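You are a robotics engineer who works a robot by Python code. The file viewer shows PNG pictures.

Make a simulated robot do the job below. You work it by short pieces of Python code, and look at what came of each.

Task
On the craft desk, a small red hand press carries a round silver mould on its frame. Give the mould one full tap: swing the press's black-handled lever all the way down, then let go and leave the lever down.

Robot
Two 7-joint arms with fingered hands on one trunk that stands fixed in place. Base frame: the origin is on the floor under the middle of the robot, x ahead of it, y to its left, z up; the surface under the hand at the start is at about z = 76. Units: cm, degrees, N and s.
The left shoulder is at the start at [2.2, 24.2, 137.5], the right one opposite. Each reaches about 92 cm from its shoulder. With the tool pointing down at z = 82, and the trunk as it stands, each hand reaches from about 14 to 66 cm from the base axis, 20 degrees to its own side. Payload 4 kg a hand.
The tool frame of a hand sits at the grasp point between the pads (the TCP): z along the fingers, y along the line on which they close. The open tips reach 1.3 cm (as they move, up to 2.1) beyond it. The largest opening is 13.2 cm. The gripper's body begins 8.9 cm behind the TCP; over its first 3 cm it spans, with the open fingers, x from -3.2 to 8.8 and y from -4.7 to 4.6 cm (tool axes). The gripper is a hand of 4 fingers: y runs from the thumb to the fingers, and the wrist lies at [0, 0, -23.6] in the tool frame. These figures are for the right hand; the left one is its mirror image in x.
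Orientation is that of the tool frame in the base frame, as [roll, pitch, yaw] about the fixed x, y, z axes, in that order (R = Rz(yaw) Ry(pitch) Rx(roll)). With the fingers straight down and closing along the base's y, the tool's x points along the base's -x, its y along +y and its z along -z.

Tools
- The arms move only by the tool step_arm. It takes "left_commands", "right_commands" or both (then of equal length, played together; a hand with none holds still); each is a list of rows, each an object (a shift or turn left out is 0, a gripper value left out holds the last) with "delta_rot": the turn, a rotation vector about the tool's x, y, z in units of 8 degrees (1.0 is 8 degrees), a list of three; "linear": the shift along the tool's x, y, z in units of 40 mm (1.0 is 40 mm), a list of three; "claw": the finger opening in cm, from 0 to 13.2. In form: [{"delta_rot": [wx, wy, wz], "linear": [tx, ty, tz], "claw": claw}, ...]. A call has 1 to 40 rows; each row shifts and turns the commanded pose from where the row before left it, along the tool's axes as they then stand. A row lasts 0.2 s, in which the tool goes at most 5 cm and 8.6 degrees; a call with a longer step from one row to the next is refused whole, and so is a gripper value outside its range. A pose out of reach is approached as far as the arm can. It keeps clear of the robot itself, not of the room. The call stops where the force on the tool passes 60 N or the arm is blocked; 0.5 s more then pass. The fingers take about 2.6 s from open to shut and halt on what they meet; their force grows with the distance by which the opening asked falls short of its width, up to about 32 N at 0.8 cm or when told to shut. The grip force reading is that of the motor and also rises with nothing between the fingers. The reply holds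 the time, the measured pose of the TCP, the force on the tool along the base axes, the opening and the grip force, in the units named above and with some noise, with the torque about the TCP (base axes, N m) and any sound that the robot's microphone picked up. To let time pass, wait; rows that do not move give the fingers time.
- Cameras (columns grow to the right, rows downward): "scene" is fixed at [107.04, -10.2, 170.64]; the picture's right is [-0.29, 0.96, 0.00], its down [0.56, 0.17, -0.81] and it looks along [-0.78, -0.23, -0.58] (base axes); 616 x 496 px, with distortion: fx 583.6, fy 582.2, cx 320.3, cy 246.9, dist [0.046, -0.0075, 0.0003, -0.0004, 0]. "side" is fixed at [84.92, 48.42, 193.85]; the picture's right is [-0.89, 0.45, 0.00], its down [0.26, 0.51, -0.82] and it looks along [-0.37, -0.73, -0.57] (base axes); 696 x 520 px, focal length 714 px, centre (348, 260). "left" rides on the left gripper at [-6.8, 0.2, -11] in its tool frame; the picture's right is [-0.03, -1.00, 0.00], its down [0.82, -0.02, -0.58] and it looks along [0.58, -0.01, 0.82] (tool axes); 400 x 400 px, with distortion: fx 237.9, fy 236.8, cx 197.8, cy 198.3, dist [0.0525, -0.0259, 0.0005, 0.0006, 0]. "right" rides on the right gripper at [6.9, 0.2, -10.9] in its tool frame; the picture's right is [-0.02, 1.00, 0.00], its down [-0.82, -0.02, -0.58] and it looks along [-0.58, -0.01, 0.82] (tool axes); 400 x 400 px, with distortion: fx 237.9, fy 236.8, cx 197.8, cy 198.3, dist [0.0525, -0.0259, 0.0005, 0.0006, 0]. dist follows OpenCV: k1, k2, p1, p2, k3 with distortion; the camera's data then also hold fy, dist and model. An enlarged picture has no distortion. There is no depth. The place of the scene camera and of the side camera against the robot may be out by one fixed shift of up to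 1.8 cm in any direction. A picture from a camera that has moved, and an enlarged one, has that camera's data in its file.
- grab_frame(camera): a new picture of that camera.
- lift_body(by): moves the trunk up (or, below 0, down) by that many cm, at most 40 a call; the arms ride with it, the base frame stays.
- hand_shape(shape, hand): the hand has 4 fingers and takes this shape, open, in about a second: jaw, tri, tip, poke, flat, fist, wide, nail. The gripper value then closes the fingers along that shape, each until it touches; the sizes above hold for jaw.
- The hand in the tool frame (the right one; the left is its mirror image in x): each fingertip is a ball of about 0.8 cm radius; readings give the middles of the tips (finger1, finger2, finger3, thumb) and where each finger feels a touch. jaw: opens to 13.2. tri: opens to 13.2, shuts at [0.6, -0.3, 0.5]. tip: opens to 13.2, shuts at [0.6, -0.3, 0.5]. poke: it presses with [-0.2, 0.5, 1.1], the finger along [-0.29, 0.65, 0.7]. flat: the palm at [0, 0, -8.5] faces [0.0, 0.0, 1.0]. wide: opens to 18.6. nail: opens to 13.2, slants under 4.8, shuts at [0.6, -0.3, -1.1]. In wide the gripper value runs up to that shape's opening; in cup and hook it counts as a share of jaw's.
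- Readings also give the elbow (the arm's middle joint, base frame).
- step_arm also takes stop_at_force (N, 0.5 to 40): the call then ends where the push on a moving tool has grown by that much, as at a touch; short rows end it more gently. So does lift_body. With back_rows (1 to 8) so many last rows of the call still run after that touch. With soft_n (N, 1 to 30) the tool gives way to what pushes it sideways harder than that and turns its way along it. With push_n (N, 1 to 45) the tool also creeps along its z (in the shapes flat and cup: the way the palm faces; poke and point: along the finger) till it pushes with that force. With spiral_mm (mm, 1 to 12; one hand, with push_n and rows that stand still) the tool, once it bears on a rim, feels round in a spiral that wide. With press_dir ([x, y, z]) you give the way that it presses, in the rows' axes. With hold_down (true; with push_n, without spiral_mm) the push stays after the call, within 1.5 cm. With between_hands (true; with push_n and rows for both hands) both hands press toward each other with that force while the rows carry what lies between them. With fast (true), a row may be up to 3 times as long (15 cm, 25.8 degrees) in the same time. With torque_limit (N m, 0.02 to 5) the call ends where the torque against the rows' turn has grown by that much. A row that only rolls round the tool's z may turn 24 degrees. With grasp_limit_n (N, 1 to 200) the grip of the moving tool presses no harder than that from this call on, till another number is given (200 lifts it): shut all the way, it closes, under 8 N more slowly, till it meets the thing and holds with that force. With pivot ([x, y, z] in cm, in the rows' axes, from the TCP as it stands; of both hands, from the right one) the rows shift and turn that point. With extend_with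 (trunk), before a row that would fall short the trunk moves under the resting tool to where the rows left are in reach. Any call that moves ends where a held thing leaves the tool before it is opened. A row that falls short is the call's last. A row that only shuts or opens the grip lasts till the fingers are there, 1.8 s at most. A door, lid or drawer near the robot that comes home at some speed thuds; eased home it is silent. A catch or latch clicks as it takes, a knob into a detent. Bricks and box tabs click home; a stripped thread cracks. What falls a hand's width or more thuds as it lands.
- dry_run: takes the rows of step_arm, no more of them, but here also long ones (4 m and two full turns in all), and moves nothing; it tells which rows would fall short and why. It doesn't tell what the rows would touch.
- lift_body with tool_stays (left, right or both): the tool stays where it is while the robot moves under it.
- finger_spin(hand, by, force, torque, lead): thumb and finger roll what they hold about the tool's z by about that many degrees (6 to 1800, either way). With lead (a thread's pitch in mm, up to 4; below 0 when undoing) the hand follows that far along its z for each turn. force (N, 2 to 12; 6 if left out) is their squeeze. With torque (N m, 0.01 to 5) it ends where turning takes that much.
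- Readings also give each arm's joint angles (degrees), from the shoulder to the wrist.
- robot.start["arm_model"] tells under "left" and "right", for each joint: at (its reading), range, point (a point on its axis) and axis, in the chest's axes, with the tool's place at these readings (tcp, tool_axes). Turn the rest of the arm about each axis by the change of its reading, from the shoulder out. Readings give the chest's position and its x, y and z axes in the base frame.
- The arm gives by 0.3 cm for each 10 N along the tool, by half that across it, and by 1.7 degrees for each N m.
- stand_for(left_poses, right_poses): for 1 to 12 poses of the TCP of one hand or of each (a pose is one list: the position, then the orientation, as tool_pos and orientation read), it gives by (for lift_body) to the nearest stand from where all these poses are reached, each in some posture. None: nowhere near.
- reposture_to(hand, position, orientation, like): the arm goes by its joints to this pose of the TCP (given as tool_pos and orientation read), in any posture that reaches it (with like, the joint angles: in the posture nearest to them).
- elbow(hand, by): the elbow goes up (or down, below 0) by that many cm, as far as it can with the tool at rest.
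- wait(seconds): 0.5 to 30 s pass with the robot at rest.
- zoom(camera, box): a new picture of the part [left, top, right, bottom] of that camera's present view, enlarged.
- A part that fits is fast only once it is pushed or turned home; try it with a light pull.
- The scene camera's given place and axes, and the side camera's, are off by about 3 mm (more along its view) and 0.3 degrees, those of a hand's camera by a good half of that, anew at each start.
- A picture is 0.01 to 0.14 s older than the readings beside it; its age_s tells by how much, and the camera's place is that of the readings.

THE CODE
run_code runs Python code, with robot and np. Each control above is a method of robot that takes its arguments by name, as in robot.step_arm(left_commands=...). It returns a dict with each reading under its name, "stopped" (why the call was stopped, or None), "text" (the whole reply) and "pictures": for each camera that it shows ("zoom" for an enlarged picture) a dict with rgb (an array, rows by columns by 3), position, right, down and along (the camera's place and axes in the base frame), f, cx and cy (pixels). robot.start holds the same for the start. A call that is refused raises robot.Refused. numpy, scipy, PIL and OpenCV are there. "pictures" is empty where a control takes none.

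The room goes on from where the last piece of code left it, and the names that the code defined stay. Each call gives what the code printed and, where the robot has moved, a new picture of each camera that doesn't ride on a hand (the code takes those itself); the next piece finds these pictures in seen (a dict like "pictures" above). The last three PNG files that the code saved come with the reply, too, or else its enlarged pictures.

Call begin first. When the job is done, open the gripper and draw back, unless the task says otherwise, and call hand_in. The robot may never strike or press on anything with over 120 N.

Request:
begin()

```text
The code runs in /workdir/runs/start0.
time_s: 0.0
left_tool_pos: [47.16, -0.28, 138.07]
left_orientation: [-180.0, 0.1, -179.9]
left_wrist_force: [0.0, -0.8, -0.5]
left_wrist_torque: [0.04, -0.01, 0.0]
left_opening: 13.19
left_grip_force: 0.1
left_shape: jaw
left_fingertips: [[-1.78, 7.38, 0.45], [1.85, 7.38, 0.51], [1.81, -7.42, 0.47], [-1.8, -7.39, 0.49]]
left_joint angles: [117.5, 11.7, -87.8, 78.2, -65.1, 102.4, -20.2]
left_elbow: [33.28, 28.53, 153.5]
right_tool_pos: [30.43, -45.04, 129.66]
right_orientation: [179.9, 0.0, 180.0]
right_wrist_force: [-0.6, -0.1, -0.6]
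right_wrist_torque: [-0.01, -0.02, 0.02]
right_opening: 13.19
right_grip_force: 0.0
right_shape: jaw
right_fingertips: [[1.83, 7.34, 0.48], [-1.8, 7.41, 0.57], [-1.8, -7.39, 0.5], [1.83, -7.34, 0.46]]
right_joint angles: [22.5, 113.7, -8.1, 121.9, -63.2, 90.9, 116.0]
right_elbow: [-0.27, -56.81, 151.19]
trunk travel left (down, up): [-60.0, 15.5]
chest position: [0.16, -0.05, 137.17]
chest axes: [[1.0, 0.0004, -0.0074], [-0.0004, 1.0, 0.0001], [0.0074, -0.0001, 1.0]]
at 0 s; pictures: scene, side
```

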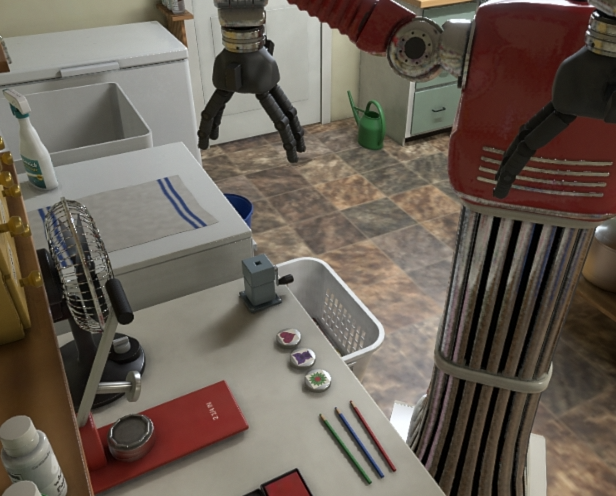

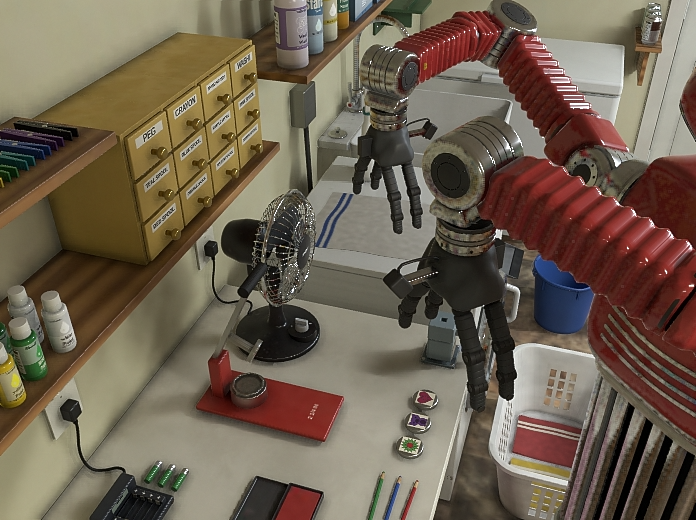

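```python
from PIL import Image
a=robot.zoom(camera="scene",box=[40,260,270,496])
b=robot.zoom(camera="side",box=[180,240,380,450])
za=a['pictures']['zoom']; zb=b['pictures']['zoom']
for z in (za,zb): print({k:v for k,v in z.items() if k!='rgb'}, z['rgb'].shape)
print(robot.start.keys())
print(robot.start['arm_model'])
```

```text
{'position': array([107.04, -10.2 , 170.64]), 'right': array([-0.2887,  0.9574,  0.    ]), 'down': array([ 0.5586,  0.1684, -0.8122]), 'along': array([-0.7776, -0.2345, -0.5834]), 'f': 1245.2, 'cx': 657.0, 'cy': -27.9, 'age_s': 0.092} (500, 616, 3)
{'position': array([ 84.92,  48.42, 193.85]), 'right': array([-0.8945,  0.447 ,  0.    ]), 'down': array([ 0.2553,  0.5109, -0.8208]), 'along': array([-0.3669, -0.7343, -0.5711]), 'f': 1768.9, 'cx': 516.4, 'cy': 49.5, 'age_s': 0.092} (520, 696, 3)
dict_keys(['stopped', 'text', 'time_s', 'left_tool_pos', 'left_orientation', 'left_wrist_force', 'left_wrist_torque', 'left_opening', 'left_grip_force', 'left_shape', 'left_fingertips', 'left_joint angles', 'left_elbow', 'right_tool_pos', 'right_orientation', 'right_wrist_force', 'right_wrist_torque', 'right_opening', 'right_grip_force', 'right_shape', 'right_fingertips', 'right_joint angles', 'right_elbow', 'trunk travel left (down, up)', 'chest position', 'chest axes', 'pictures', 'arm_model'])
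{'left': {'at': [117.51, 11.69, -87.78, 78.22, -65.14, 102.43, -20.18], 'range': [[-66.0, 170.0], [-23.0, 147.0], [-147.0, 147.0], [2.0, 144.0], [-164.0, 164.0], [-115.0, 115.0], [-172.0, 172.0]], 'point': [[1.91, 17.05, 0.15], [1.91, 24.25, 0.15], [11.12, 26.4, 4.95], [33.11, 28.4, 16.56], [39.14, 20.05, 20.12], [46.58, -0.29, 24.96], [46.63, -0.29, 19.46]], 'axis': [[0.0, -1.0, 0.0001], [-0.4625, 0.0001, 0.8866], [-0.8682, -0.2027, -0.4529], [0.4691, -0.0381, -0.8823], [-0.3355, 0.9165, -0.2179], [0.9385, 0.3453, 0.0075], [-0.008, -0.0001, 1.0]], 'slides': [False, False, False, False, False, False, False], 'tcp': [46.77, -0.29, 1.32], 'tool_axes': [[-1.0, -0.0003, -0.008], [-0.0003, 1.0, 0.0001], [0.008, 0.0001, -1.0]]}, 'right': {'at': [22.48, 113.74, -8.06, 121.93, -63.19, 90.94, 115.96], 'range': [[-66.0, 170.0], [-23.0, 147.0], [-147.0, 147.0], [2.0, 144.0], [-164.0, 164.0], [-115.0, 115.0], [-172.0, 172.0]], 'point': [[1.91, -17.03, 0.15], [1.91, -24.23, 0.15], [0.28, -33.94, 4.1], [-0.56, -56.77, 14.11], [10.0, -54.7, 15.76], [29.97, -45.02, 16.3], [30.01, -45.02, 10.8]], 'axis': [[0.0, -1.0, 0.0001], [-0.9238, 0.0, -0.3829], [-0.1541, -0.9154, 0.3719], [-0.2175, 0.3986, 0.891], [0.8995, 0.4362, 0.0244], [-0.4363, 0.8998, -0.0028], [0.0085, 0.001, -1.0]], 'slides': [False, False, False, False, False, False, False], 'tcp': [30.17, -45.0, -7.33], 'tool_axes': [[-1.0, 0.0015, -0.0085], [0.0015, 1.0, 0.001], [0.0085, 0.001, -1.0]]}}
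at 0 s; pictures: 002_zoom.png, 003_zoom.png
```

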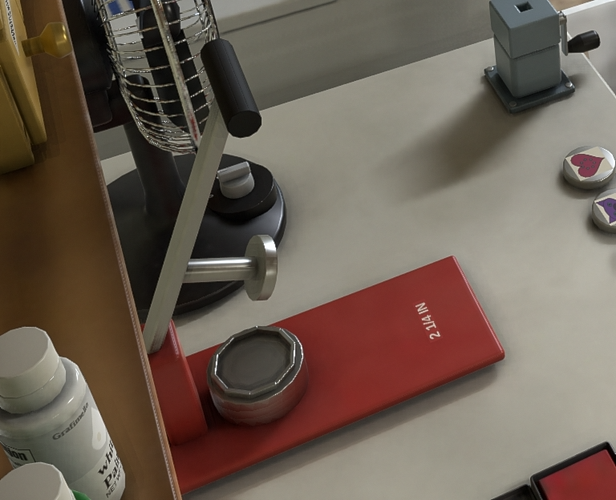

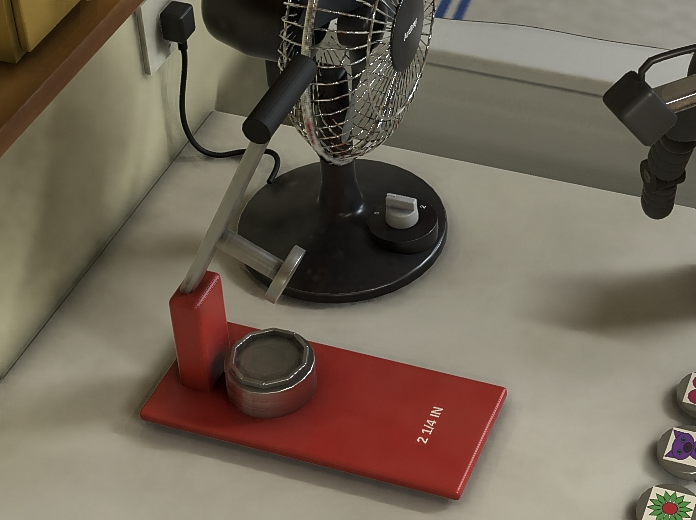

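```python
def ray(c,u,v):
    d=np.array(c['along'])+np.array(c['right'])*(u-c['cx'])/c['f']+np.array(c['down'])*(v-c['cy'])/c['f']
    return np.array(c['position'],float),d/np.linalg.norm(d)
def tri(*obs):
    A=np.zeros((3,3));b=np.zeros(3);rs=[]
    for c,u,v in obs:
        p,d=ray(c,u,v);M=np.eye(3)-np.outer(d,d);A+=M;b+=M@p;rs.append((p,M))
    x=np.linalg.solve(A,b)
    return x.round(2),[round(float(np.linalg.norm(M@(x-p))),2) for p,M in rs]
def proj(c,X):
    d=np.array(X)-c['position'];z=d@c['along']
    return np.array([c['cx']+c['f']*(d@c['right'])/z,c['cy']+c['f']*(d@c['down'])/z])
def onz(c,u,v,z):
    p,d=ray(c,u,v);return (p+d*(z-p[2])/d[2]).round(2)
for n,pa,pb in [('corner1',(453,257),(506,389)),('corner2',(504,353),(459,493)),('handle+y',(244,122),(257,130)),('handle-y',(217,50),(303,65)),('mould',(256,361),(270,358)),('die',(263,267),(287,274)),('hinge',(153,345),(188,288))]:
    print(n,tri((za,*pa),(zb,*pb)))
a2=robot.zoom(camera="scene",box=[55,265,175,445])['pictures']['zoom']
b2=robot.zoom(camera="side",box=[190,250,300,410])['pictures']['zoom']
for z in (a2,b2): print({k:v for k,v in z.items() if k!='rgb'}, z['rgb'].shape)
```

```text
corner1 (array([ 35.79, -51.91,  79.54]), [0.1, 0.1])
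corner2 (array([ 44.5 , -43.1 ,  79.42]), [0.1, 0.1])
handle+y (array([ 54.97, -55.24, 112.77]), [0.12, 0.12])
handle-y (array([ 49.02, -61.11, 113.12]), [0.07, 0.07])
mould (array([ 54.25, -60.94,  83.68]), [0.21, 0.21])
die (array([ 52.56, -59.13,  94.16]), [0.13, 0.13])
hinge (array([ 59.51, -65.3 ,  90.56]), [0.28, 0.28])
{'position': array([107.04, -10.2 , 170.64]), 'right': array([-0.2887,  0.9574,  0.    ]), 'down': array([ 0.5586,  0.1684, -0.8122]), 'along': array([-0.7776, -0.2345, -0.5834]), 'f': 1632.3, 'cx': 876.9, 'cy': -50.3, 'age_s': 0.092} (500, 616, 3)
{'position': array([ 84.92,  48.42, 193.85]), 'right': array([-0.8945,  0.447 ,  0.    ]), 'down': array([ 0.2553,  0.5109, -0.8208]), 'along': array([-0.3669, -0.7343, -0.5711]), 'f': 2321.6, 'cx': 682.8, 'cy': 32.5, 'age_s': 0.092} (520, 696, 3)
at 0 s; pictures: 004_zoom.png, 005_zoom.png
```

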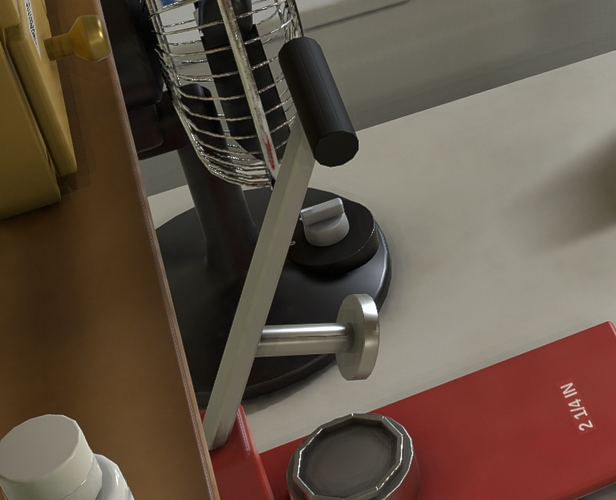

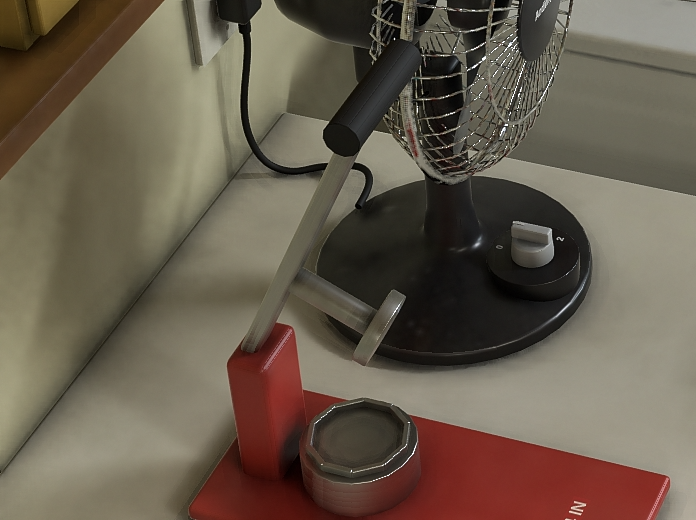

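```python
g=robot.grab_frame(camera="right")
c=g['pictures']['right']; print({k:v for k,v in c.items() if k!='rgb'})
Image.fromarray(c['rgb']).resize((800,800),Image.LANCZOS).save('r0.png')
h1=robot.zoom(camera="right",box=[190,100,400,310])['pictures']['zoom']
print({k:v for k,v in h1.items() if k!='rgb'},h1['rgb'].shape)
Image.fromarray(h1['rgb']).save('r1.png')
```

```text
{'position': array([ 23.62, -44.68, 140.57]), 'right': array([2.690e-02, 9.996e-01, 3.000e-04]), 'down': array([ 0.815 , -0.0222,  0.5791]), 'along': array([ 0.579 , -0.0154, -0.8153]), 'f': 237.9, 'cx': 197.8, 'cy': 198.3, 'fy': 236.8, 'dist': array([ 0.0525, -0.0259,  0.0005,  0.0006,  0.    ]), 'model': 'radial', 'age_s': 0.028}
{'position': array([ 23.62, -44.68, 140.57]), 'right': array([2.690e-02, 9.996e-01, 3.000e-04]), 'down': array([ 0.815 , -0.0222,  0.5791]), 'along': array([ 0.579 , -0.0154, -0.8153]), 'f': 455.2, 'cx': 18.8, 'cy': 187.5, 'age_s': 0.028} (400, 400, 3)
at 0 s; pictures: r0.png, r1.png
```

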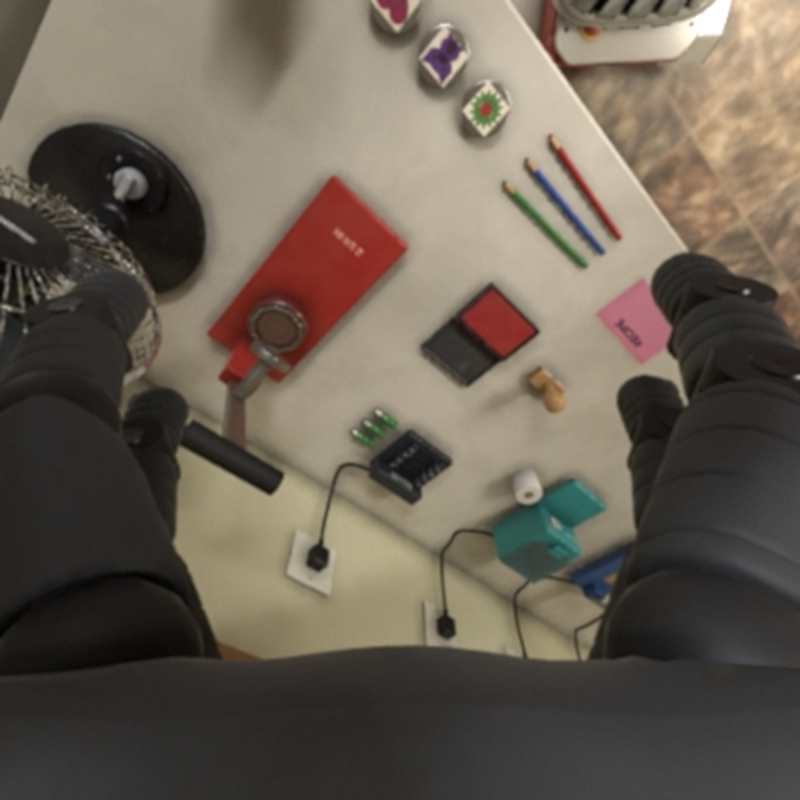

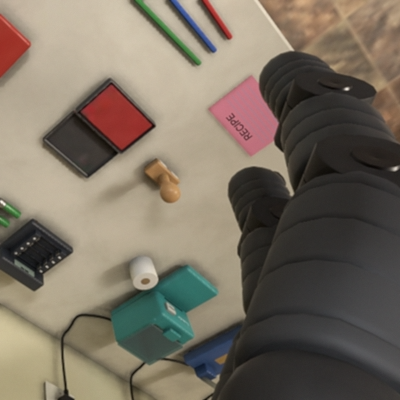

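```python
from scipy.spatial.transform import Rotation as Rot
h1=robot.zoom(camera="right",box=[70,80,240,250])['pictures']['zoom']
Image.fromarray(h1['rgb']).resize((800,800),Image.LANCZOS).save('r1.png')
s=robot.start
R=Rot.from_euler('xyz',s['right_orientation'],degrees=True).as_matrix()
tips=[np.array(s['right_tool_pos'])+R@np.array(t) for t in s['right_fingertips']]
f1=robot.zoom(camera="scene",box=[185,70,325,180])['pictures']['zoom']
f2=robot.zoom(camera="side",box=[335,145,455,245])['pictures']['zoom']
from PIL import ImageDraw
for nm,f in (('f1',f1),('f2',f2)):
    im=Image.fromarray(f['rgb']);d=ImageDraw.Draw(im)
    for t in tips:
        u,v=proj(f,t);r=0.8*f['f']/((t-f['position'])@f['along']);d.ellipse([u-r,v-r,u+r,v+r],outline='yellow');print(nm,t.round(1),u.round(),v.round(),r.round(1))
    im.save(nm+'.png')
```

```text
f1 [ 28.6 -37.7 129.2] 491.0 372.0 22.5
f1 [ 32.2 -37.6 129.1] 460.0 420.0 23.2
f1 [ 32.2 -52.4 129.1] 69.0 363.0 22.3
f1 [ 28.6 -52.4 129.2] 114.0 320.0 21.7
f2 [ 28.6 -37.7 129.2] 469.0 435.0 24.6
f2 [ 32.2 -37.6 129.1] 373.0 465.0 24.9
f2 [ 32.2 -52.4 129.1] 162.0 260.0 22.8
f2 [ 28.6 -52.4 129.2] 254.0 237.0 22.6
at 0 s; pictures: r1.png, f1.png, f2.png
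```

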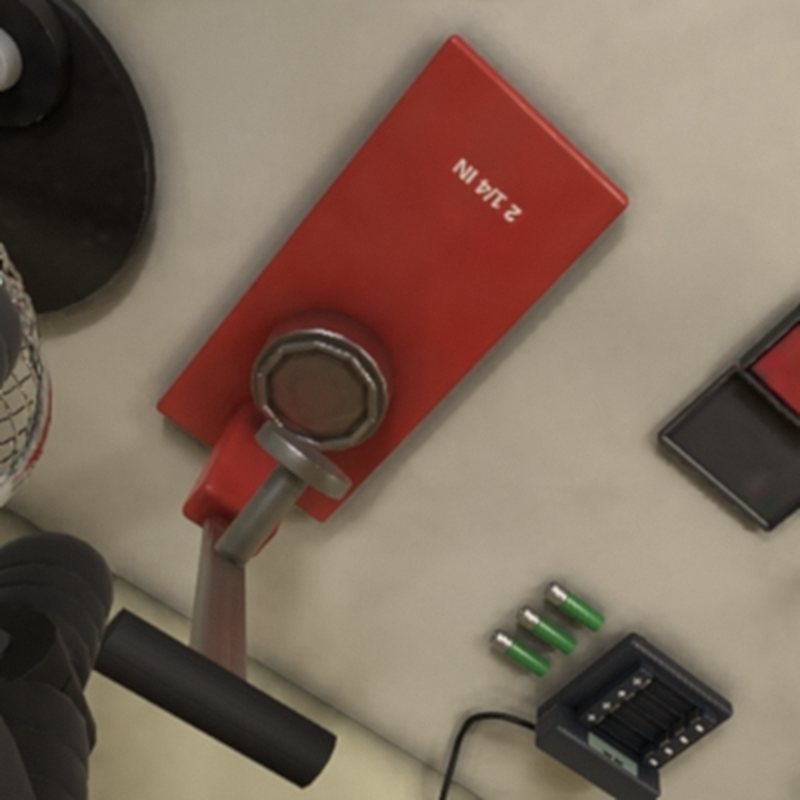

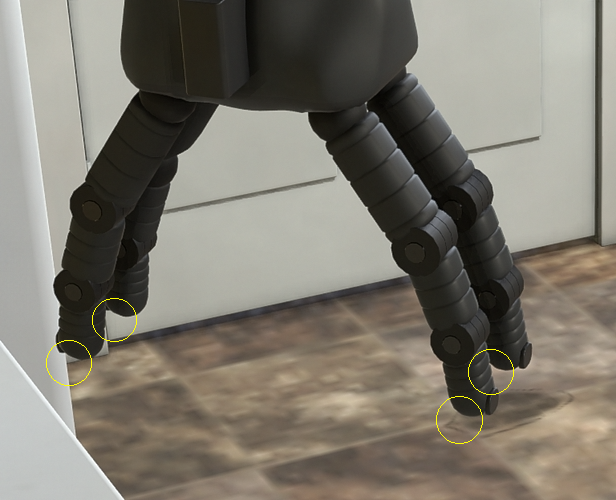

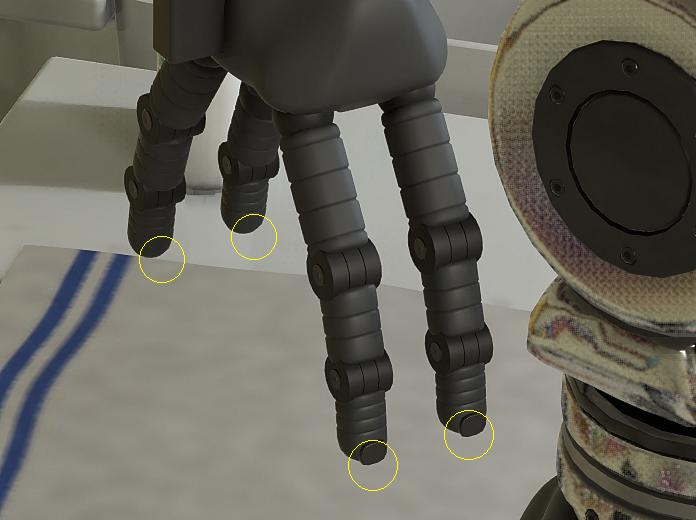

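```python
sh=[]
for t,p1,p2 in zip(tips,[(507,348),(470,395),(80,338),(126,295)],[(461,411),(362,439),(151,236),(244,211)]):
    x,e=tri((f1,*p1),(f2,*p2));print(x-t,e);sh.append(x-t)
sh=np.mean(sh,0);print('shift',sh)
def cor(c):
    c=dict(c);c['position']=np.array(c['position'])-sh;return c
A,B,A2,B2=map(cor,(za,zb,a2,b2))
for n,pa,pb,ph in [('corner1',(453,257),(506,389),(455,37)),('corner2',(504,353),(459,493),(628,200)),('mould',(256,361),(270,358),(320,388))]:
    print(n,tri((A,*pa),(B,*pb)),tri((A,*pa),(B,*pb),(h1,ph[0]/2,ph[1]/2)))
print('c3',tri((B,141,412),(h1,324/2,519/2)))
print('c4',onz(h1,158/2,408/2,78))
for n,pa,pb,ph in [('h+',(337,148),(341,139),(320,760)),('h-',(299,54),(404,56),(112,638)),('bar base',(219,440),(252,345),(224,525))]:
    print(n,tri((A2,*pa),(B2,*pb)),tri((A2,*pa),(B2,*pb),(h1,ph[0]/2,ph[1]/2)))
print('die',tri((A2,364,337),(B2,381,327),(h1,303/2,458/2)))
print('stem root',tri((A2,252,340),(B2,293,279)))
# fan
print('fan knob',tri((A2,323,210),(B2,532,232)))
f3=robot.zoom(camera="scene",box=[0,150,230,400])['pictures']['zoom']
f4=robot.zoom(camera="side",box=[150,100,380,380])['pictures']['zoom']
```

```text
[0.96       0.89917342 1.59718856] [0.08, 0.08]
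[0.89       0.69901645 1.57706625] [0.07, 0.07]
[1.03       1.10911608 1.69289722] [0.07, 0.07]
[1.05       1.11918597 1.73281001] [0.11, 0.11]
shift [0.9825     0.95662298 1.64999051]
corner1 (array([ 34.81, -52.87,  77.89]), [0.1, 0.1]) (array([ 35.12, -52.45,  78.39]), [0.24, 0.1, 0.14])
corner2 (array([ 43.52, -44.05,  77.77]), [0.1, 0.1]) (array([ 43.76, -43.71,  78.24]), [0.23, 0.1, 0.14])
mould (array([ 53.27, -61.9 ,  82.03]), [0.21, 0.21]) (array([ 53.17, -61.84,  81.9 ]), [0.29, 0.22, 0.28])
c3 (array([ 64.63, -64.16,  78.13]), [0.13, 0.13])
c4 [ 56.04 -73.05  78.  ]
h+ (array([ 54.13, -56.01, 111.21]), [0.1, 0.1]) (array([ 53.97, -56.08, 110.95]), [0.19, 0.17, 0.28])
h- (array([ 47.89, -62.31, 111.08]), [0.12, 0.12]) (array([ 47.85, -62.2 , 110.99]), [0.24, 0.1, 0.29])
bar base (array([ 58.6 , -65.99,  89.11]), [0.2, 0.2]) (array([ 58.24, -66.61,  88.34]), [0.24, 0.32, 0.14])
die (array([ 51.55, -60.01,  92.48]), [0.12, 0.16, 0.06])
stem root (array([ 55.85, -63.94,  95.4 ]), [0.28, 0.28])
fan knob (array([ 34.96, -75.26,  82.94]), [0.17, 0.17])
at 0 s; pictures: 011_zoom.png, 012_zoom.png
```

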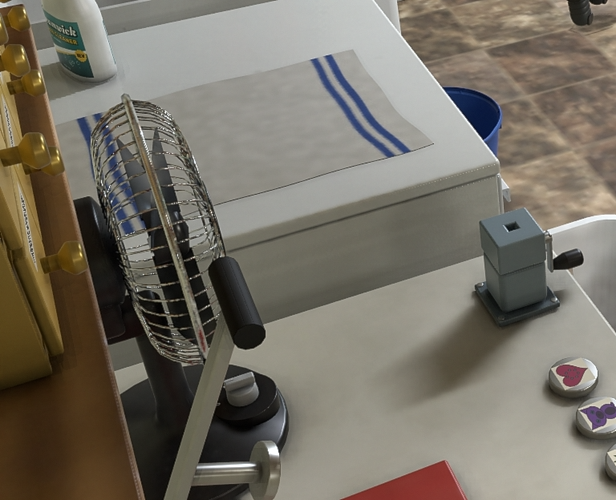

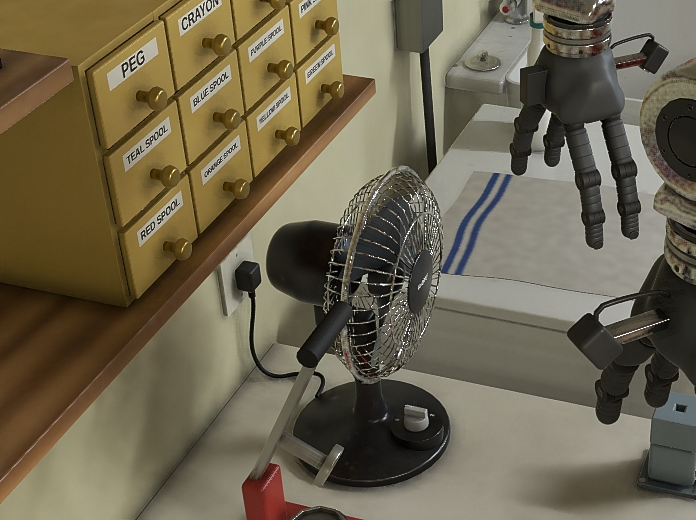

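```python
F3,F4=cor(f3),cor(f4)
az=np.radians(135.3);U=np.array([np.cos(az),np.sin(az),0]);W=np.array([np.sin(az),-np.cos(az),0]);Z=np.array([0,0,1.])
H0=np.array([50.97,-59.15,111.05])
def pf(p):
    d=np.array(p)-H0;return np.array([d@U,d@W,p[2]]).round(1)
def plane(c,p,q):
    o,d1=ray(c,*p);_,d2=ray(c,*q);n=np.cross(d1,d2);return o,n/np.linalg.norm(n)
o1,n1=plane(F3,(40,40),(140,490))
for q in [(374,82),(190,270),(0,470)]:
    o,d=ray(F4,*q);t=((o1-o)@n1)/(d@n1);print('shelf',(o+t*d).round(1),pf(o+t*d))
x,e=tri((F3,70,257),(F4,182,248));print('knob',x,e,pf(x))
x,e=tri((F3,127,97),(F4,398,168));print('fan top',x,e,pf(x))
x,e=tri((F3,185,260),(F4,349,262));print('fan side',x,e,pf(x))
for n,p in [('hinge',(58.2,-66.2,88.7)),('mould',(53.25,-61.9,82)),('c1',(35,-52.6,78.1)),('c2',(43.65,-43.9,78.1)),('c3',(64.63,-64.16,78.1)),('die',(51.55,-60.01,92.48)),('root',(55.85,-63.94,95.4))]: print(n,pf(p))
def toolR(el):
    # el: how far the fingers point below the horizontal (toward the wall)
    e=np.radians(el);z=-U*np.cos(e)-Z*np.sin(e);x=-W;y=np.cross(z,x);return np.c_[x,y,z]
def eul(R):return Rot.from_matrix(R).as_euler('xyz',degrees=True).round(2).tolist()
print(toolR(90).round(2),eul(toolR(90)))
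HG=H0-U*10.1;HG[2]=88.7
L=np.linalg.norm(H0-HG);a0=np.degrees(np.arctan2(H0[2]-HG[2],10.1));print(L,a0)
def hp(a):return HG+L*(U*np.cos(np.radians(a))+Z*np.sin(np.radians(a)))
for off in (0,15,25,35):
    poses=[list(hp(a))+eul(toolR(a+off)) for a in (a0,45,25,10,-3)]
    print(off,robot.stand_for(right_poses=poses)['text'])
```

```text
shelf [ 33.4 -87.7 123.4] [ -7.5 -32.6 123.4]
shelf [ 63.9 -57.9 123.5] [ -8.3  10.  123.5]
shelf [ 84.4 -37.9 123. ] [ -8.9  38.6 123. ]
knob [ 64.12 -58.73 125.61] [0.09, 0.09] [ -9.1   9.5 125.6]
fan top [ 33.91 -79.97 115.73] [0.04, 0.04] [ -2.5 -26.8 115.7]
fan side [ 45.28 -68.18 110.84] [1.72, 1.72] [ -2.3 -10.4 110.8]
hinge [-10.1   0.1  88.7]
mould [-3.6 -0.4 82. ]
c1 [16.  -6.6 78.1]
c2 [15.9  5.7 78.1]
c3 [-13.2   6.   78.1]
die [-1.  -0.2 92.5]
root [-6.8  0.  95.4]
[[-0.7  -0.71  0.  ]
 [-0.71  0.7  -0.  ]
 [-0.   -0.   -1.  ]] [-180.0, 0.0, -134.7]
24.526159503680958 65.68171485670867
0 by: -10.0
15 by: 0.0
25 by: 0.0
35 by: 0.0
at 0 s; pictures: scene, side
```

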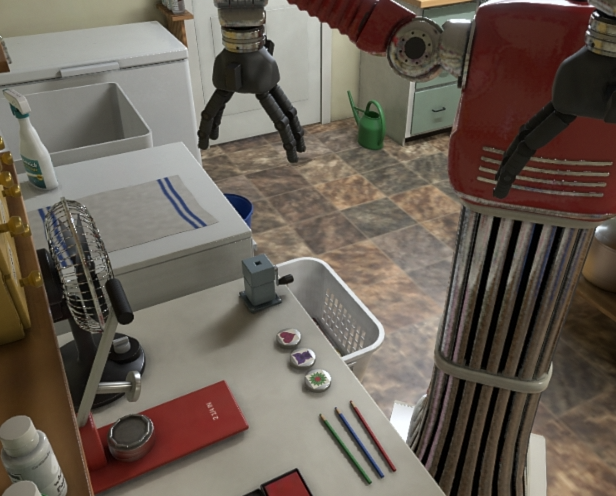

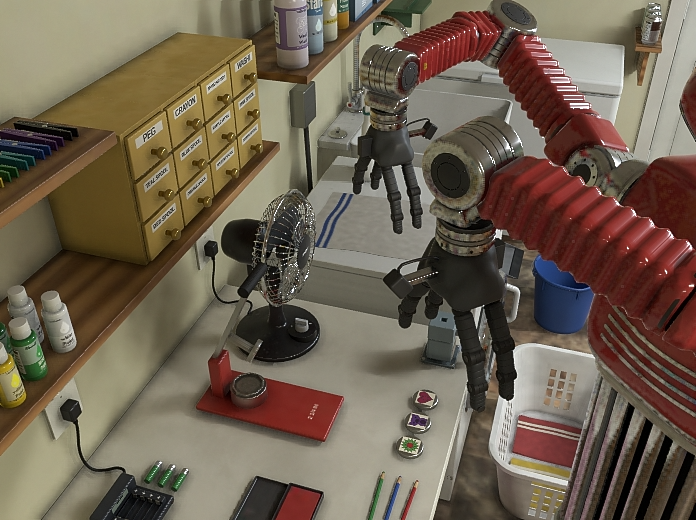

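```python
st=robot.start
def cur():
    return np.array(st['right_tool_pos'],float),Rot.from_euler('xyz',st['right_orientation'],degrees=True).as_matrix()
def rows_for(poses,start=None,ds=2.5,da=5,claw=None):
    p,R=start if start is not None else cur();rows=[]
    for q,Q in poses:
        rv=Rot.from_matrix(R.T@Q).as_rotvec();n=int(max(1,np.ceil(np.linalg.norm(q-p)/ds),np.ceil(np.degrees(np.linalg.norm(rv))/da)))
        dp=(q-p)/n
        for i in range(n):
            r={'linear':(R.T@dp/4).tolist(),'delta_rot':(np.degrees(rv)/n/8).tolist()}
            if claw is not None:r['claw']=claw
            rows.append(r);R=R@Rot.from_rotvec(rv/n).as_matrix();p=p+dp
    return rows
def show(r):
    global st;st=r
    print('t',r['time_s'],'stop',r['stopped'],'pos',r['right_tool_pos'],'pf',pf(r['right_tool_pos']),'ori',r['right_orientation'],'F',r['right_wrist_force'],'T',r['right_wrist_torque'],'open',r['right_opening'],'grip',r['right_grip_force'])
    for l in r['text'].split('\n'):
        if any(k in l.lower() for k in ('sound','touch','heard','short','right_joint','right_elbow','right_finger')):print('   ',l)
R0=toolR(62)
pre=H0-R0[:,2]*11
path=[(pre,R0),(H0,R0)]+[(hp(a),toolR(62-(a0-a)*0.3)) for a in (55,45,35,25,15,5,-3)]
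rr=rows_for(path,ds=4.8,da=8)
print(len(rr));print(robot.dry_run(right_commands=rr)['text'])
```

```text
17
right hand would fall short: row 16, 17 (row 16: joint 3, 5 at its end (1 is at the shoulder); short by 3.2 cm and 3.0 degrees; another posture of the arm reaches the last pose; with extend_with the robot looks for a place from which the rows are in reach)
right fingertips at the last pose, as now bent (base frame): [[36.3, -47.1, 81.6], [38.8, -44.6, 81.6], [45.7, -51.5, 92.7], [43.2, -54.0, 92.7]]
at 0 s; pictures: scene, side
```

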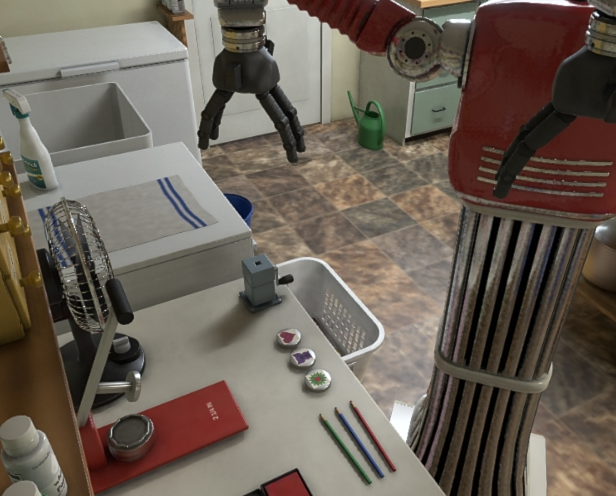

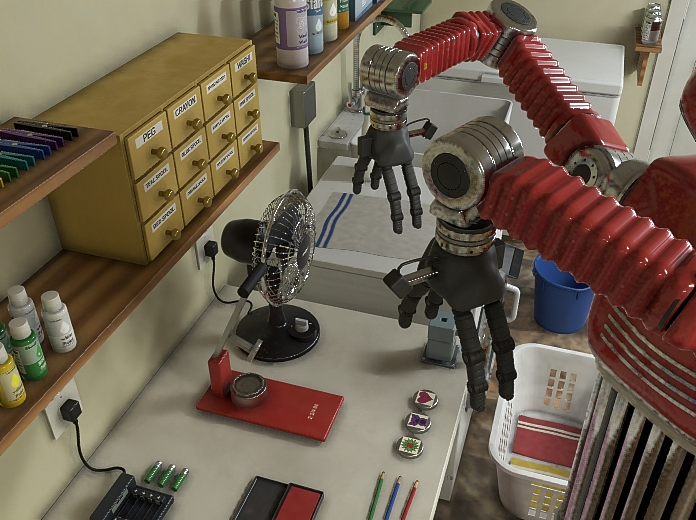

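```python
from scipy.optimize import least_squares
M=robot.start['arm_model']['right']
at=np.array(M['at']);rng=np.array(M['range']);pts=np.array(M['point']);ax=np.array(M['axis']);ax/=np.linalg.norm(ax,axis=1)[:,None]
def fk(q,dz=0):
    R=np.eye(3);t=np.zeros(3);js=[]
    for i in range(7):
        js.append(R@pts[i]+t)
        Ri=Rot.from_rotvec(ax[i]*np.radians(q[i]-at[i])).as_matrix()
        t=t+R@(pts[i]-Ri@pts[i]);R=R@Ri
    C=np.array(st['chest axes']).T;cp=np.array(st['chest position'])+[0,0,dz]
    return C@(R@np.array(M['tcp'])+t)+cp,C@R@np.array(M['tool_axes']).T,[C@j+cp for j in js]
print(fk(at)[:2])
for e0,e1 in [(62,62),(62,50),(62,30),(62,15),(65,0),(55,70)]:
    path=[(H0-toolR(e0)[:,2]*11,toolR(e0)),(H0,toolR(e0))]+[(hp(a),toolR(e0+(e1-e0)*(a0-a)/(a0+5))) for a in (55,45,35,25,15,5,-5)]
    print(e0,e1,robot.dry_run(right_commands=rows_for(path,ds=4.8,da=8))['text'].split('\n')[0])
def ik(p,R,q0,dz=0):
    def f(q):
        a,B_,_=fk(q,dz);return np.r_[a-p,np.degrees(Rot.from_matrix(R.T@B_).as_rotvec())*.5,0.02*((q-rng.mean(1))/(rng[:,1]-rng[:,0])*2)**3*10]
    s=least_squares(f,np.clip(q0,rng[:,0]+1,rng[:,1]-1),bounds=(rng[:,0],rng[:,1]));return s.x,np.linalg.norm(s.fun[:6])
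rs=np.random.RandomState(0)
for flip in (1,-1):
  for p,e in ((H0,62),(hp(-3),42)):
    sols=[]
    for k in range(12):
        q,er=ik(p,toolR(e)@np.diag([flip,flip,1]),rs.uniform(rng[:,0],rng[:,1]))
        if er<.2 and not any(np.abs(q-s).max()<10 for s in sols):sols.append(q);print(flip,e,q.round(),fk(q)[2][3].round())
```

```text
(array([ 30.293758, -45.037199, 129.612242]), array([[-1.0000635 ,  0.0011074 ,  0.0010996 ],
       [ 0.00110085,  1.0000005 ,  0.0011034 ],
       [-0.00109985,  0.0010889 , -1.0000628 ]]))
62 62 every row is in reach
62 50 every row is in reach
62 30 right hand would fall short: row 15, 16, 17 (row 15: joint 1, 5 at its end (1 is at the shoulder); short by 2.8 cm and 3.0 degrees; another posture of the arm reaches the last pose; with extend_with the robot looks for a place from which the rows are in reach)
62 15 right hand would fall short: row 14, 15, 16, 17 (row 14: joint 1, 2, 5, 7 at its end (1 is at the shoulder); short by 0.8 cm and 1.0 degrees; another posture of the arm reaches the last pose; with extend_with the robot looks for a place from which the rows are in reach)
65 0 right hand would fall short: row 17, 18, 19, 20, 21, 22, 23, 24 (row 17: joint 1, 2, 5, 7 at its end (1 is at the shoulder); short by 0.3 cm and 1.0 degrees; another posture of the arm reaches the last pose; with extend_with the robot looks for a place from which the rows are in reach)
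55 70 every row is in reach
1 62 [  72.   79.  -77.   98. -120.   73.   68.] [ 11. -58. 135.]
1 62 [105.  -8. 116.  98. -78. -45. 127.] [ 37. -22. 145.]
1 62 [  68.   79.  -73.   98.   60.  -74. -113.] [ 11. -58. 135.]
1 62 [105.  -8. 116.  98. 102.  45. -53.] [ 37. -22. 145.]
1 42 [-15.  14.  10. 109. 162.  59.  48.] [ -4. -33. 104.]
1 42 [  8.  63. -53. 109.  -5. -72. -70.] [  6. -55. 120.]
-1 62 [ -38.  118.   10.   98. -103.   47. -100.] [ 15. -55. 149.]
-1 62 [108.  -7. 119.  98. 100.  42. 126.] [ 36. -23. 147.]
-1 62 [-39. 116.  13.  98.  76. -49.  79.] [ 15. -56. 148.]
-1 62 [  74.   80.  -80.   98. -120.   73. -112.] [ 11. -58. 135.]
-1 62 [ 64.  79. -68.  98.  59. -74.  67.] [ 11. -58. 134.]
-1 42 [ -17.   26.    0.  109.  163.   63. -117.] [ -4. -40. 106.]
-1 42 [-17.  25.   1. 109. -17. -63.  62.] [ -4. -39. 106.]
-1 42 [  77.  -18.  141.  109.   16.  -49. -116.] [ 35. -15. 127.]
at 0 s; pictures: scene, side
```

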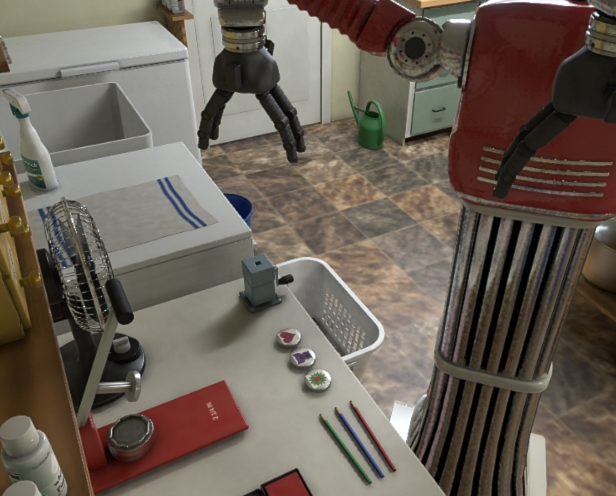

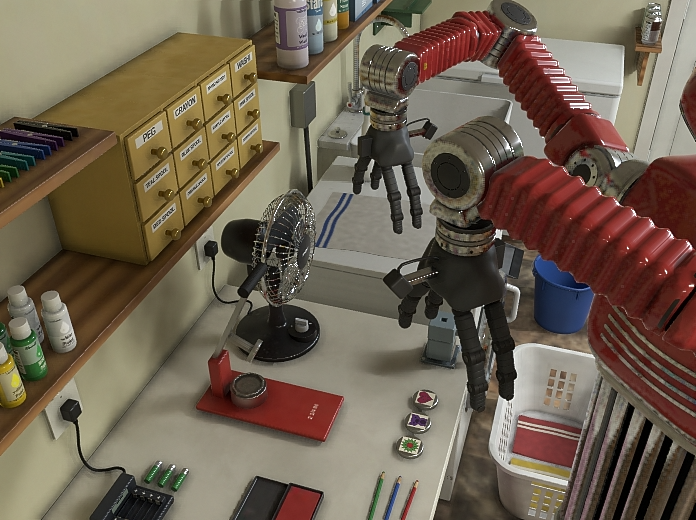

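```python
R0=toolR(64)
pre=H0-R0[:,2]*12
r=robot.step_arm(right_commands=rows_for([(pre,R0)],ds=1.5,da=3,claw=7.0),stop_at_force=10);show(r)
print(r['text'])
g=robot.grab_frame(camera="right")['pictures']['right']
Image.fromarray(g['rgb']).resize((800,800),Image.LANCZOS).save('r0.png')
```

```text
t 9.5 stop None pos [47.17, -55.39, 122.01] pf [  5.3  -0.  122. ] ori [-154.1, 0.3, -135.0] F [-0.3, -0.5, 0.0] T [-0.01, 0.03, -0.01] open 7.06 grip 0.1
    right_fingertips: [[1.77, 4.31, 0.5], [-1.74, 4.29, 0.47], [-1.77, -4.29, 0.52], [1.81, -4.32, 0.66]]
    right_joint angles: [-14.5, 113.4, 7.6, 108.2, -96.2, 66.1, 74.0]
    right_elbow: [8.77, -56.29, 150.53]
time_s: 9.5
left_tool_pos: [47.19, -0.26, 138.02]
left_orientation: [-180.0, 0.1, -179.9]
left_wrist_force: [-0.2, 0.6, -0.2]
left_wrist_torque: [-0.03, -0.04, -0.02]
left_opening: 13.19
left_grip_force: 0.0
left_shape: jaw
left_fingertips: [[-1.78, 7.38, 0.45], [1.85, 7.38, 0.51], [1.81, -7.42, 0.47], [-1.8, -7.39, 0.49]]
left_joint angles: [117.5, 11.7, -87.8, 78.2, -65.2, 102.4, -20.2]
left_elbow: [33.28, 28.53, 153.5]
right_tool_pos: [47.17, -55.39, 122.01]
right_orientation: [-154.1, 0.3, -135.0]
right_wrist_force: [-0.3, -0.5, 0.0]
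right_wrist_torque: [-0.01, 0.03, -0.01]
right_opening: 7.06
right_grip_force: 0.1
right_shape: jaw
right_fingertips: [[1.77, 4.31, 0.5], [-1.74, 4.29, 0.47], [-1.77, -4.29, 0.52], [1.81, -4.32, 0.66]]
right_joint angles: [-14.5, 113.4, 7.6, 108.2, -96.2, 66.1, 74.0]
right_elbow: [8.77, -56.29, 150.53]
right joints allow a turn about the tool's z of: [100.0, -240.0]
trunk travel left (down, up): [-60.0, 15.5]
chest position: [0.17, -0.04, 137.18]
chest axes: [[1.0, 0.0, -0.0075], [0.0, 1.0, 0.0], [0.0075, 0.0, 1.0]]
at 10 s; pictures: scene, side, r0.png
```

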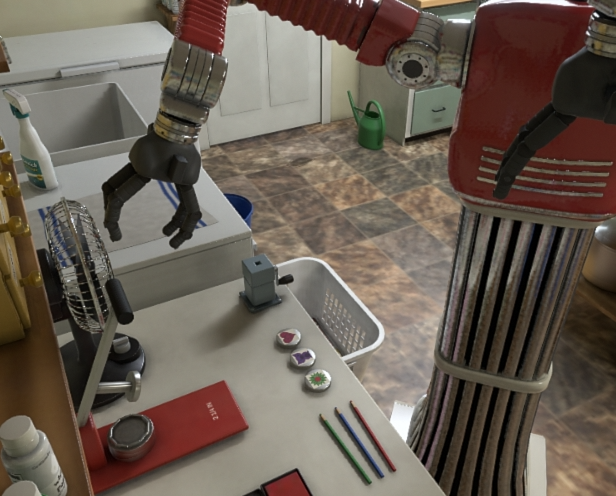

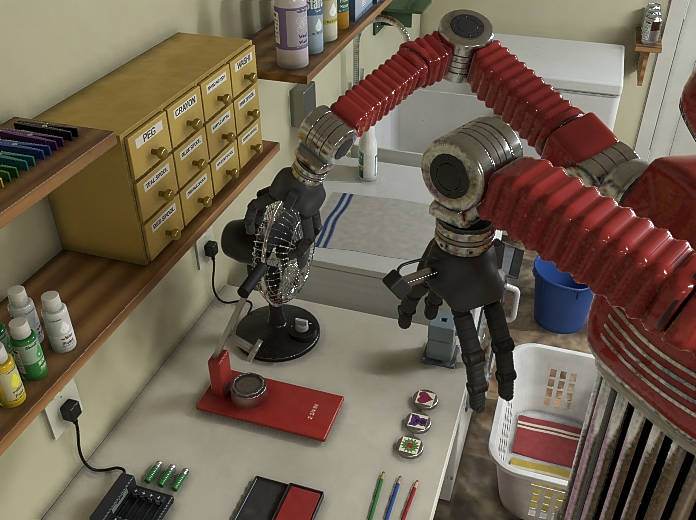

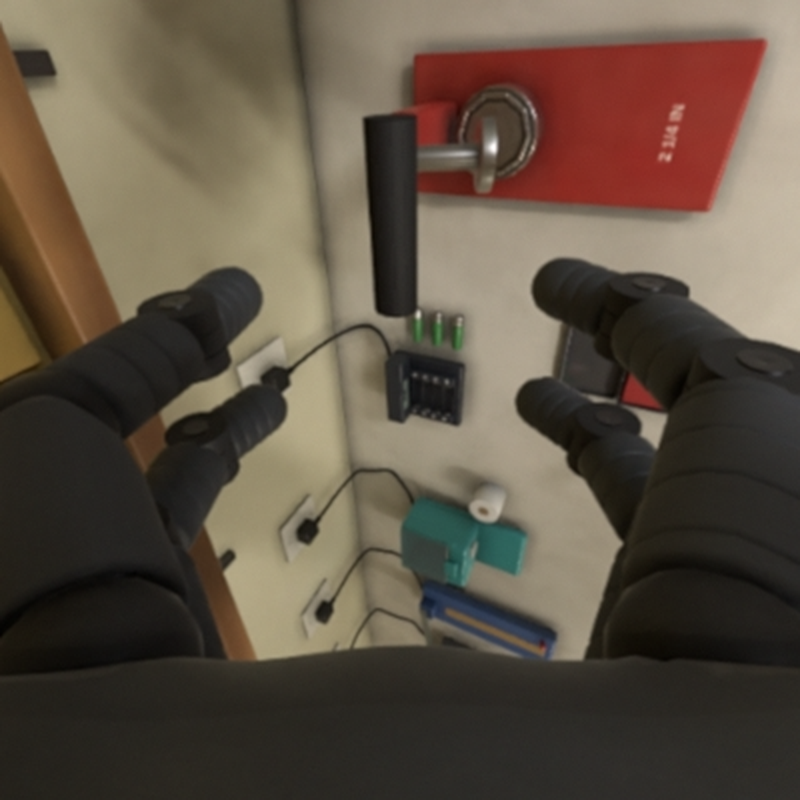

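```python
h2=robot.zoom(camera="right",box=[130,30,280,180])['pictures']['zoom']
im=Image.fromarray(h2['rgb']).resize((800,800),Image.LANCZOS);d=ImageDraw.Draw(im)
for p in (H0,H0+W*4.4,H0-W*4.4,H0+W*4.4+U*1.1,H0+W*4.4-U*1.1):
    u,v=proj(h2,p)*2;d.ellipse([u-3,v-3,u+3,v+3],fill='yellow')
im.save('r1.png')
r=robot.lift_body(by=-12,tool_stays='right');show(r);print(r['chest position'],r['chest axes'],r['left_tool_pos'])
for e0,e1 in [(64,50),(64,40),(64,30),(64,20),(66,0)]:
    path=[(H0,toolR(e0))]+[(hp(a),toolR(e0+(e1-e0)*(a0-a)/(a0+5))) for a in (55,45,35,25,15,5,-5,-10)]
    print(e0,e1,robot.dry_run(right_commands=rows_for(path,ds=4.8,da=8))['text'].split('\n')[0])
```

```text
t 12.0 stop None pos [47.12, -55.44, 122.04] pf [ 5.30e+00 -1.00e-01  1.22e+02] ori [-154.1, 0.2, -135.0] F [-0.3, 0.1, 0.8] T [0.01, -0.03, 0.01] open 7.06 grip 0.0
    right_fingertips: [[1.77, 4.31, 0.5], [-1.74, 4.29, 0.47], [-1.77, -4.29, 0.52], [1.81, -4.32, 0.66]]
    right_joint angles: [-3.8, 118.0, 12.8, 102.4, -84.6, 77.6, 64.6]
    right_elbow: [7.67, -54.9, 142.37]
[1.03, -0.02, 125.29] [[0.9994, 0.0, -0.0358], [0.0, 1.0, 0.0001], [0.0358, -0.0001, 0.9994]] [47.15, -0.12, 126.15]
64 50 every row is in reach
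64 40 right hand would fall short: row 11 (row 11: joint 1, 5, 7 at its end (1 is at the shoulder); short by 2.2 cm and 2.0 degrees; another posture of the arm reaches the last pose; with extend_with the robot looks for a place from which the rows are in reach)
64 30 right hand would fall short: row 10, 11 (row 10: joint 1, 5, 7 at its end (1 is at the shoulder); short by 3.2 cm and 4.0 degrees; another posture of the arm reaches the last pose; with extend_with the robot looks for a place from which the rows are in reach)
64 20 right hand would fall short: row 9, 10, 11 (row 9: joint 2, 5, 7 at its end (1 is at the shoulder); short by 2.2 cm and 3.0 degrees; another posture of the arm reaches the last pose; with extend_with the robot looks for a place from which the rows are in reach)
66 0 right hand would fall short: row 13, 14, 15, 16, 17, 18 (row 13: joint 2, 5, 7 at its end (1 is at the shoulder); short by 2.1 cm and 5.0 degrees; another posture of the arm reaches the last pose; with extend_with the robot looks for a place from which the rows are in reach)
at 12 s; pictures: scene, side, r1.png
```

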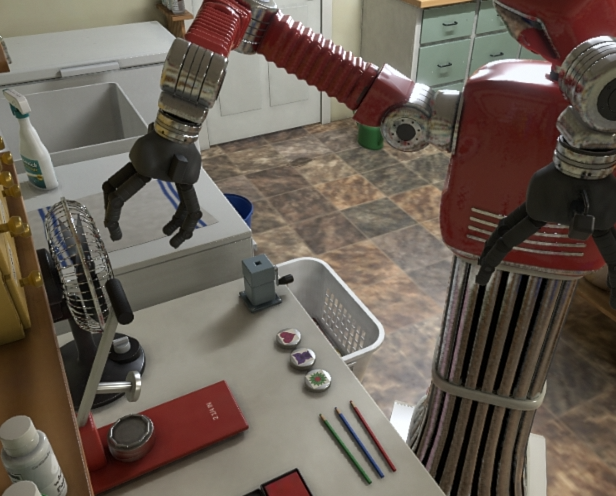

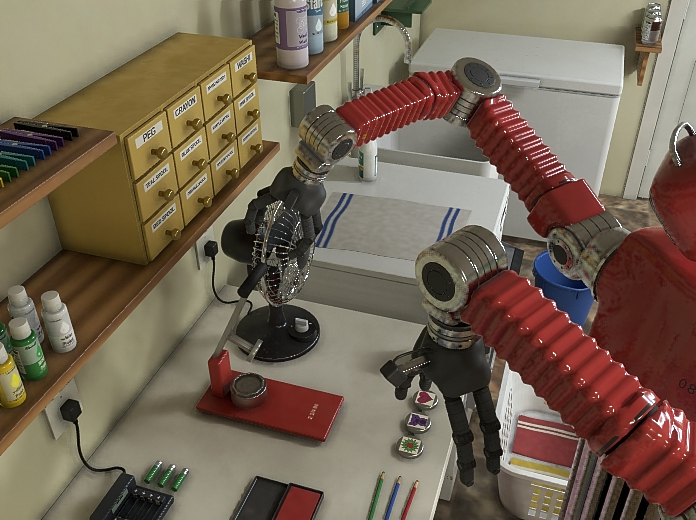

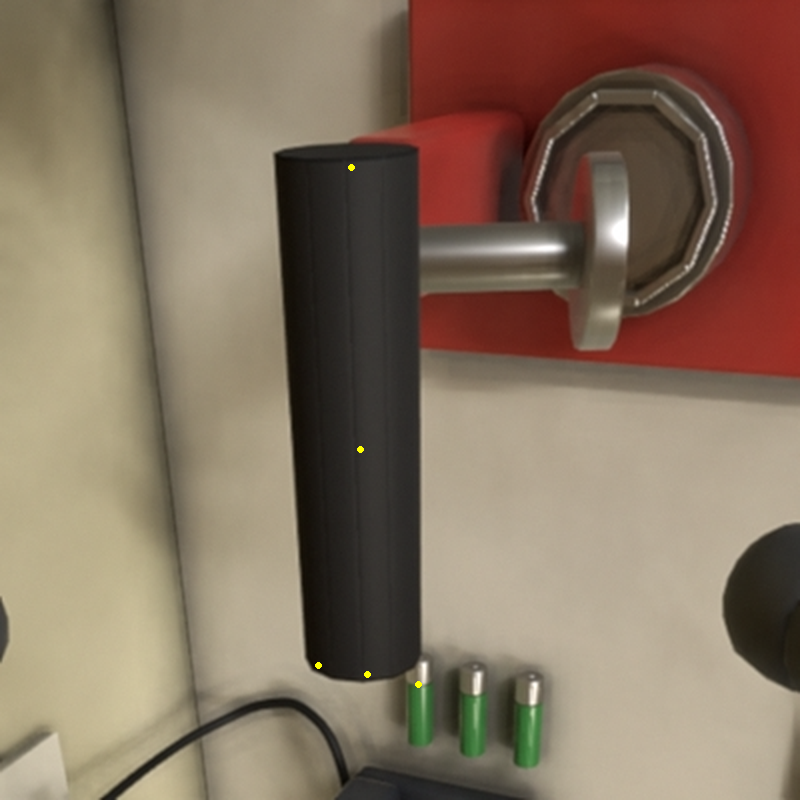

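```python
hpz,e1=tri((A2,337,148),(B2,341,139),(h1,160,380),(h2,363/2,664/2),(h2,363/2,664/2))
hmz,e2=tri((A2,299,54),(B2,404,56),(h1,56,319),(h2,347/2,152/2),(h2,347/2,152/2))
print(hpz,e1,hmz,e2,pf(hpz),pf(hmz))
H1=(hpz+hmz)/2;print(H1,pf(H1))
HG=H1-U*10.05;HG[2]=88.7
L=np.linalg.norm(H1-HG);a0=np.degrees(np.arctan2(H1[2]-HG[2],10.05));print(L,a0)
def el_of(a):return min(64,a+47)
def tp(a,e=None):
    R=toolR(el_of(a) if e is None else e);return hp(a)-R[:,2]*0.3,R
path=[tp(a) for a in (a0,55,45,35,25,17,10,5,0,-4,-8)]
print(robot.dry_run(right_commands=rows_for(path,ds=4.8,da=8))['text'].split('\n')[0],len(rows_for(path,ds=4.8,da=8)))
r=robot.step_arm(right_commands=rows_for([tp(a0)],ds=0.8,claw=5.5),stop_at_force=5);show(r)
g=robot.grab_frame(camera="right")['pictures']['right']
Image.fromarray(g['rgb']).resize((800,800),Image.LANCZOS).save('r0.png')
z=robot.zoom(camera="scene",box=[50,220,200,370])['pictures']['zoom'];Image.fromarray(z['rgb']).save('s0.png')
```

```text
[ 53.99 -56.16 110.94] [0.17, 0.12, 0.34, 0.09, 0.09] [ 47.82 -62.37 110.93] [0.18, 0.08, 0.39, 0.14, 0.14] [ -0.    4.2 110.9] [ -0.   -4.5 110.9]
[ 50.905 -59.265 110.935] [-0.000e+00 -1.000e-01  1.109e+02]
24.40077304103294 65.67750233477159
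right hand would fall short: row 13 (row 13: joint 1, 5, 7 at its end (1 is at the shoulder); short by 0.9 cm and 2.0 degrees; another posture of the arm reaches the last pose; with extend_with the robot looks for a place from which the rows are in reach) 13
t 17.2 stop None pos [50.91, -59.3, 111.17] pf [-1.000e-01 -1.000e-01  1.112e+02] ori [-154.0, 0.0, -134.8] F [-0.2, -0.4, -0.5] T [0.01, 0.0, 0.0] open 5.55 grip 0.0
    right_fingertips: [[1.78, 3.4, 0.52], [-1.82, 3.44, 0.46], [-1.81, -3.55, 0.44], [1.75, -3.7, 0.47]]
    right_joint angles: [-19.3, 115.9, 11.7, 97.4, -91.3, 63.5, 65.4]
    right_elbow: [11.11, -55.86, 139.29]
at 17 s; pictures: scene, side, r0.png, s0.png
```

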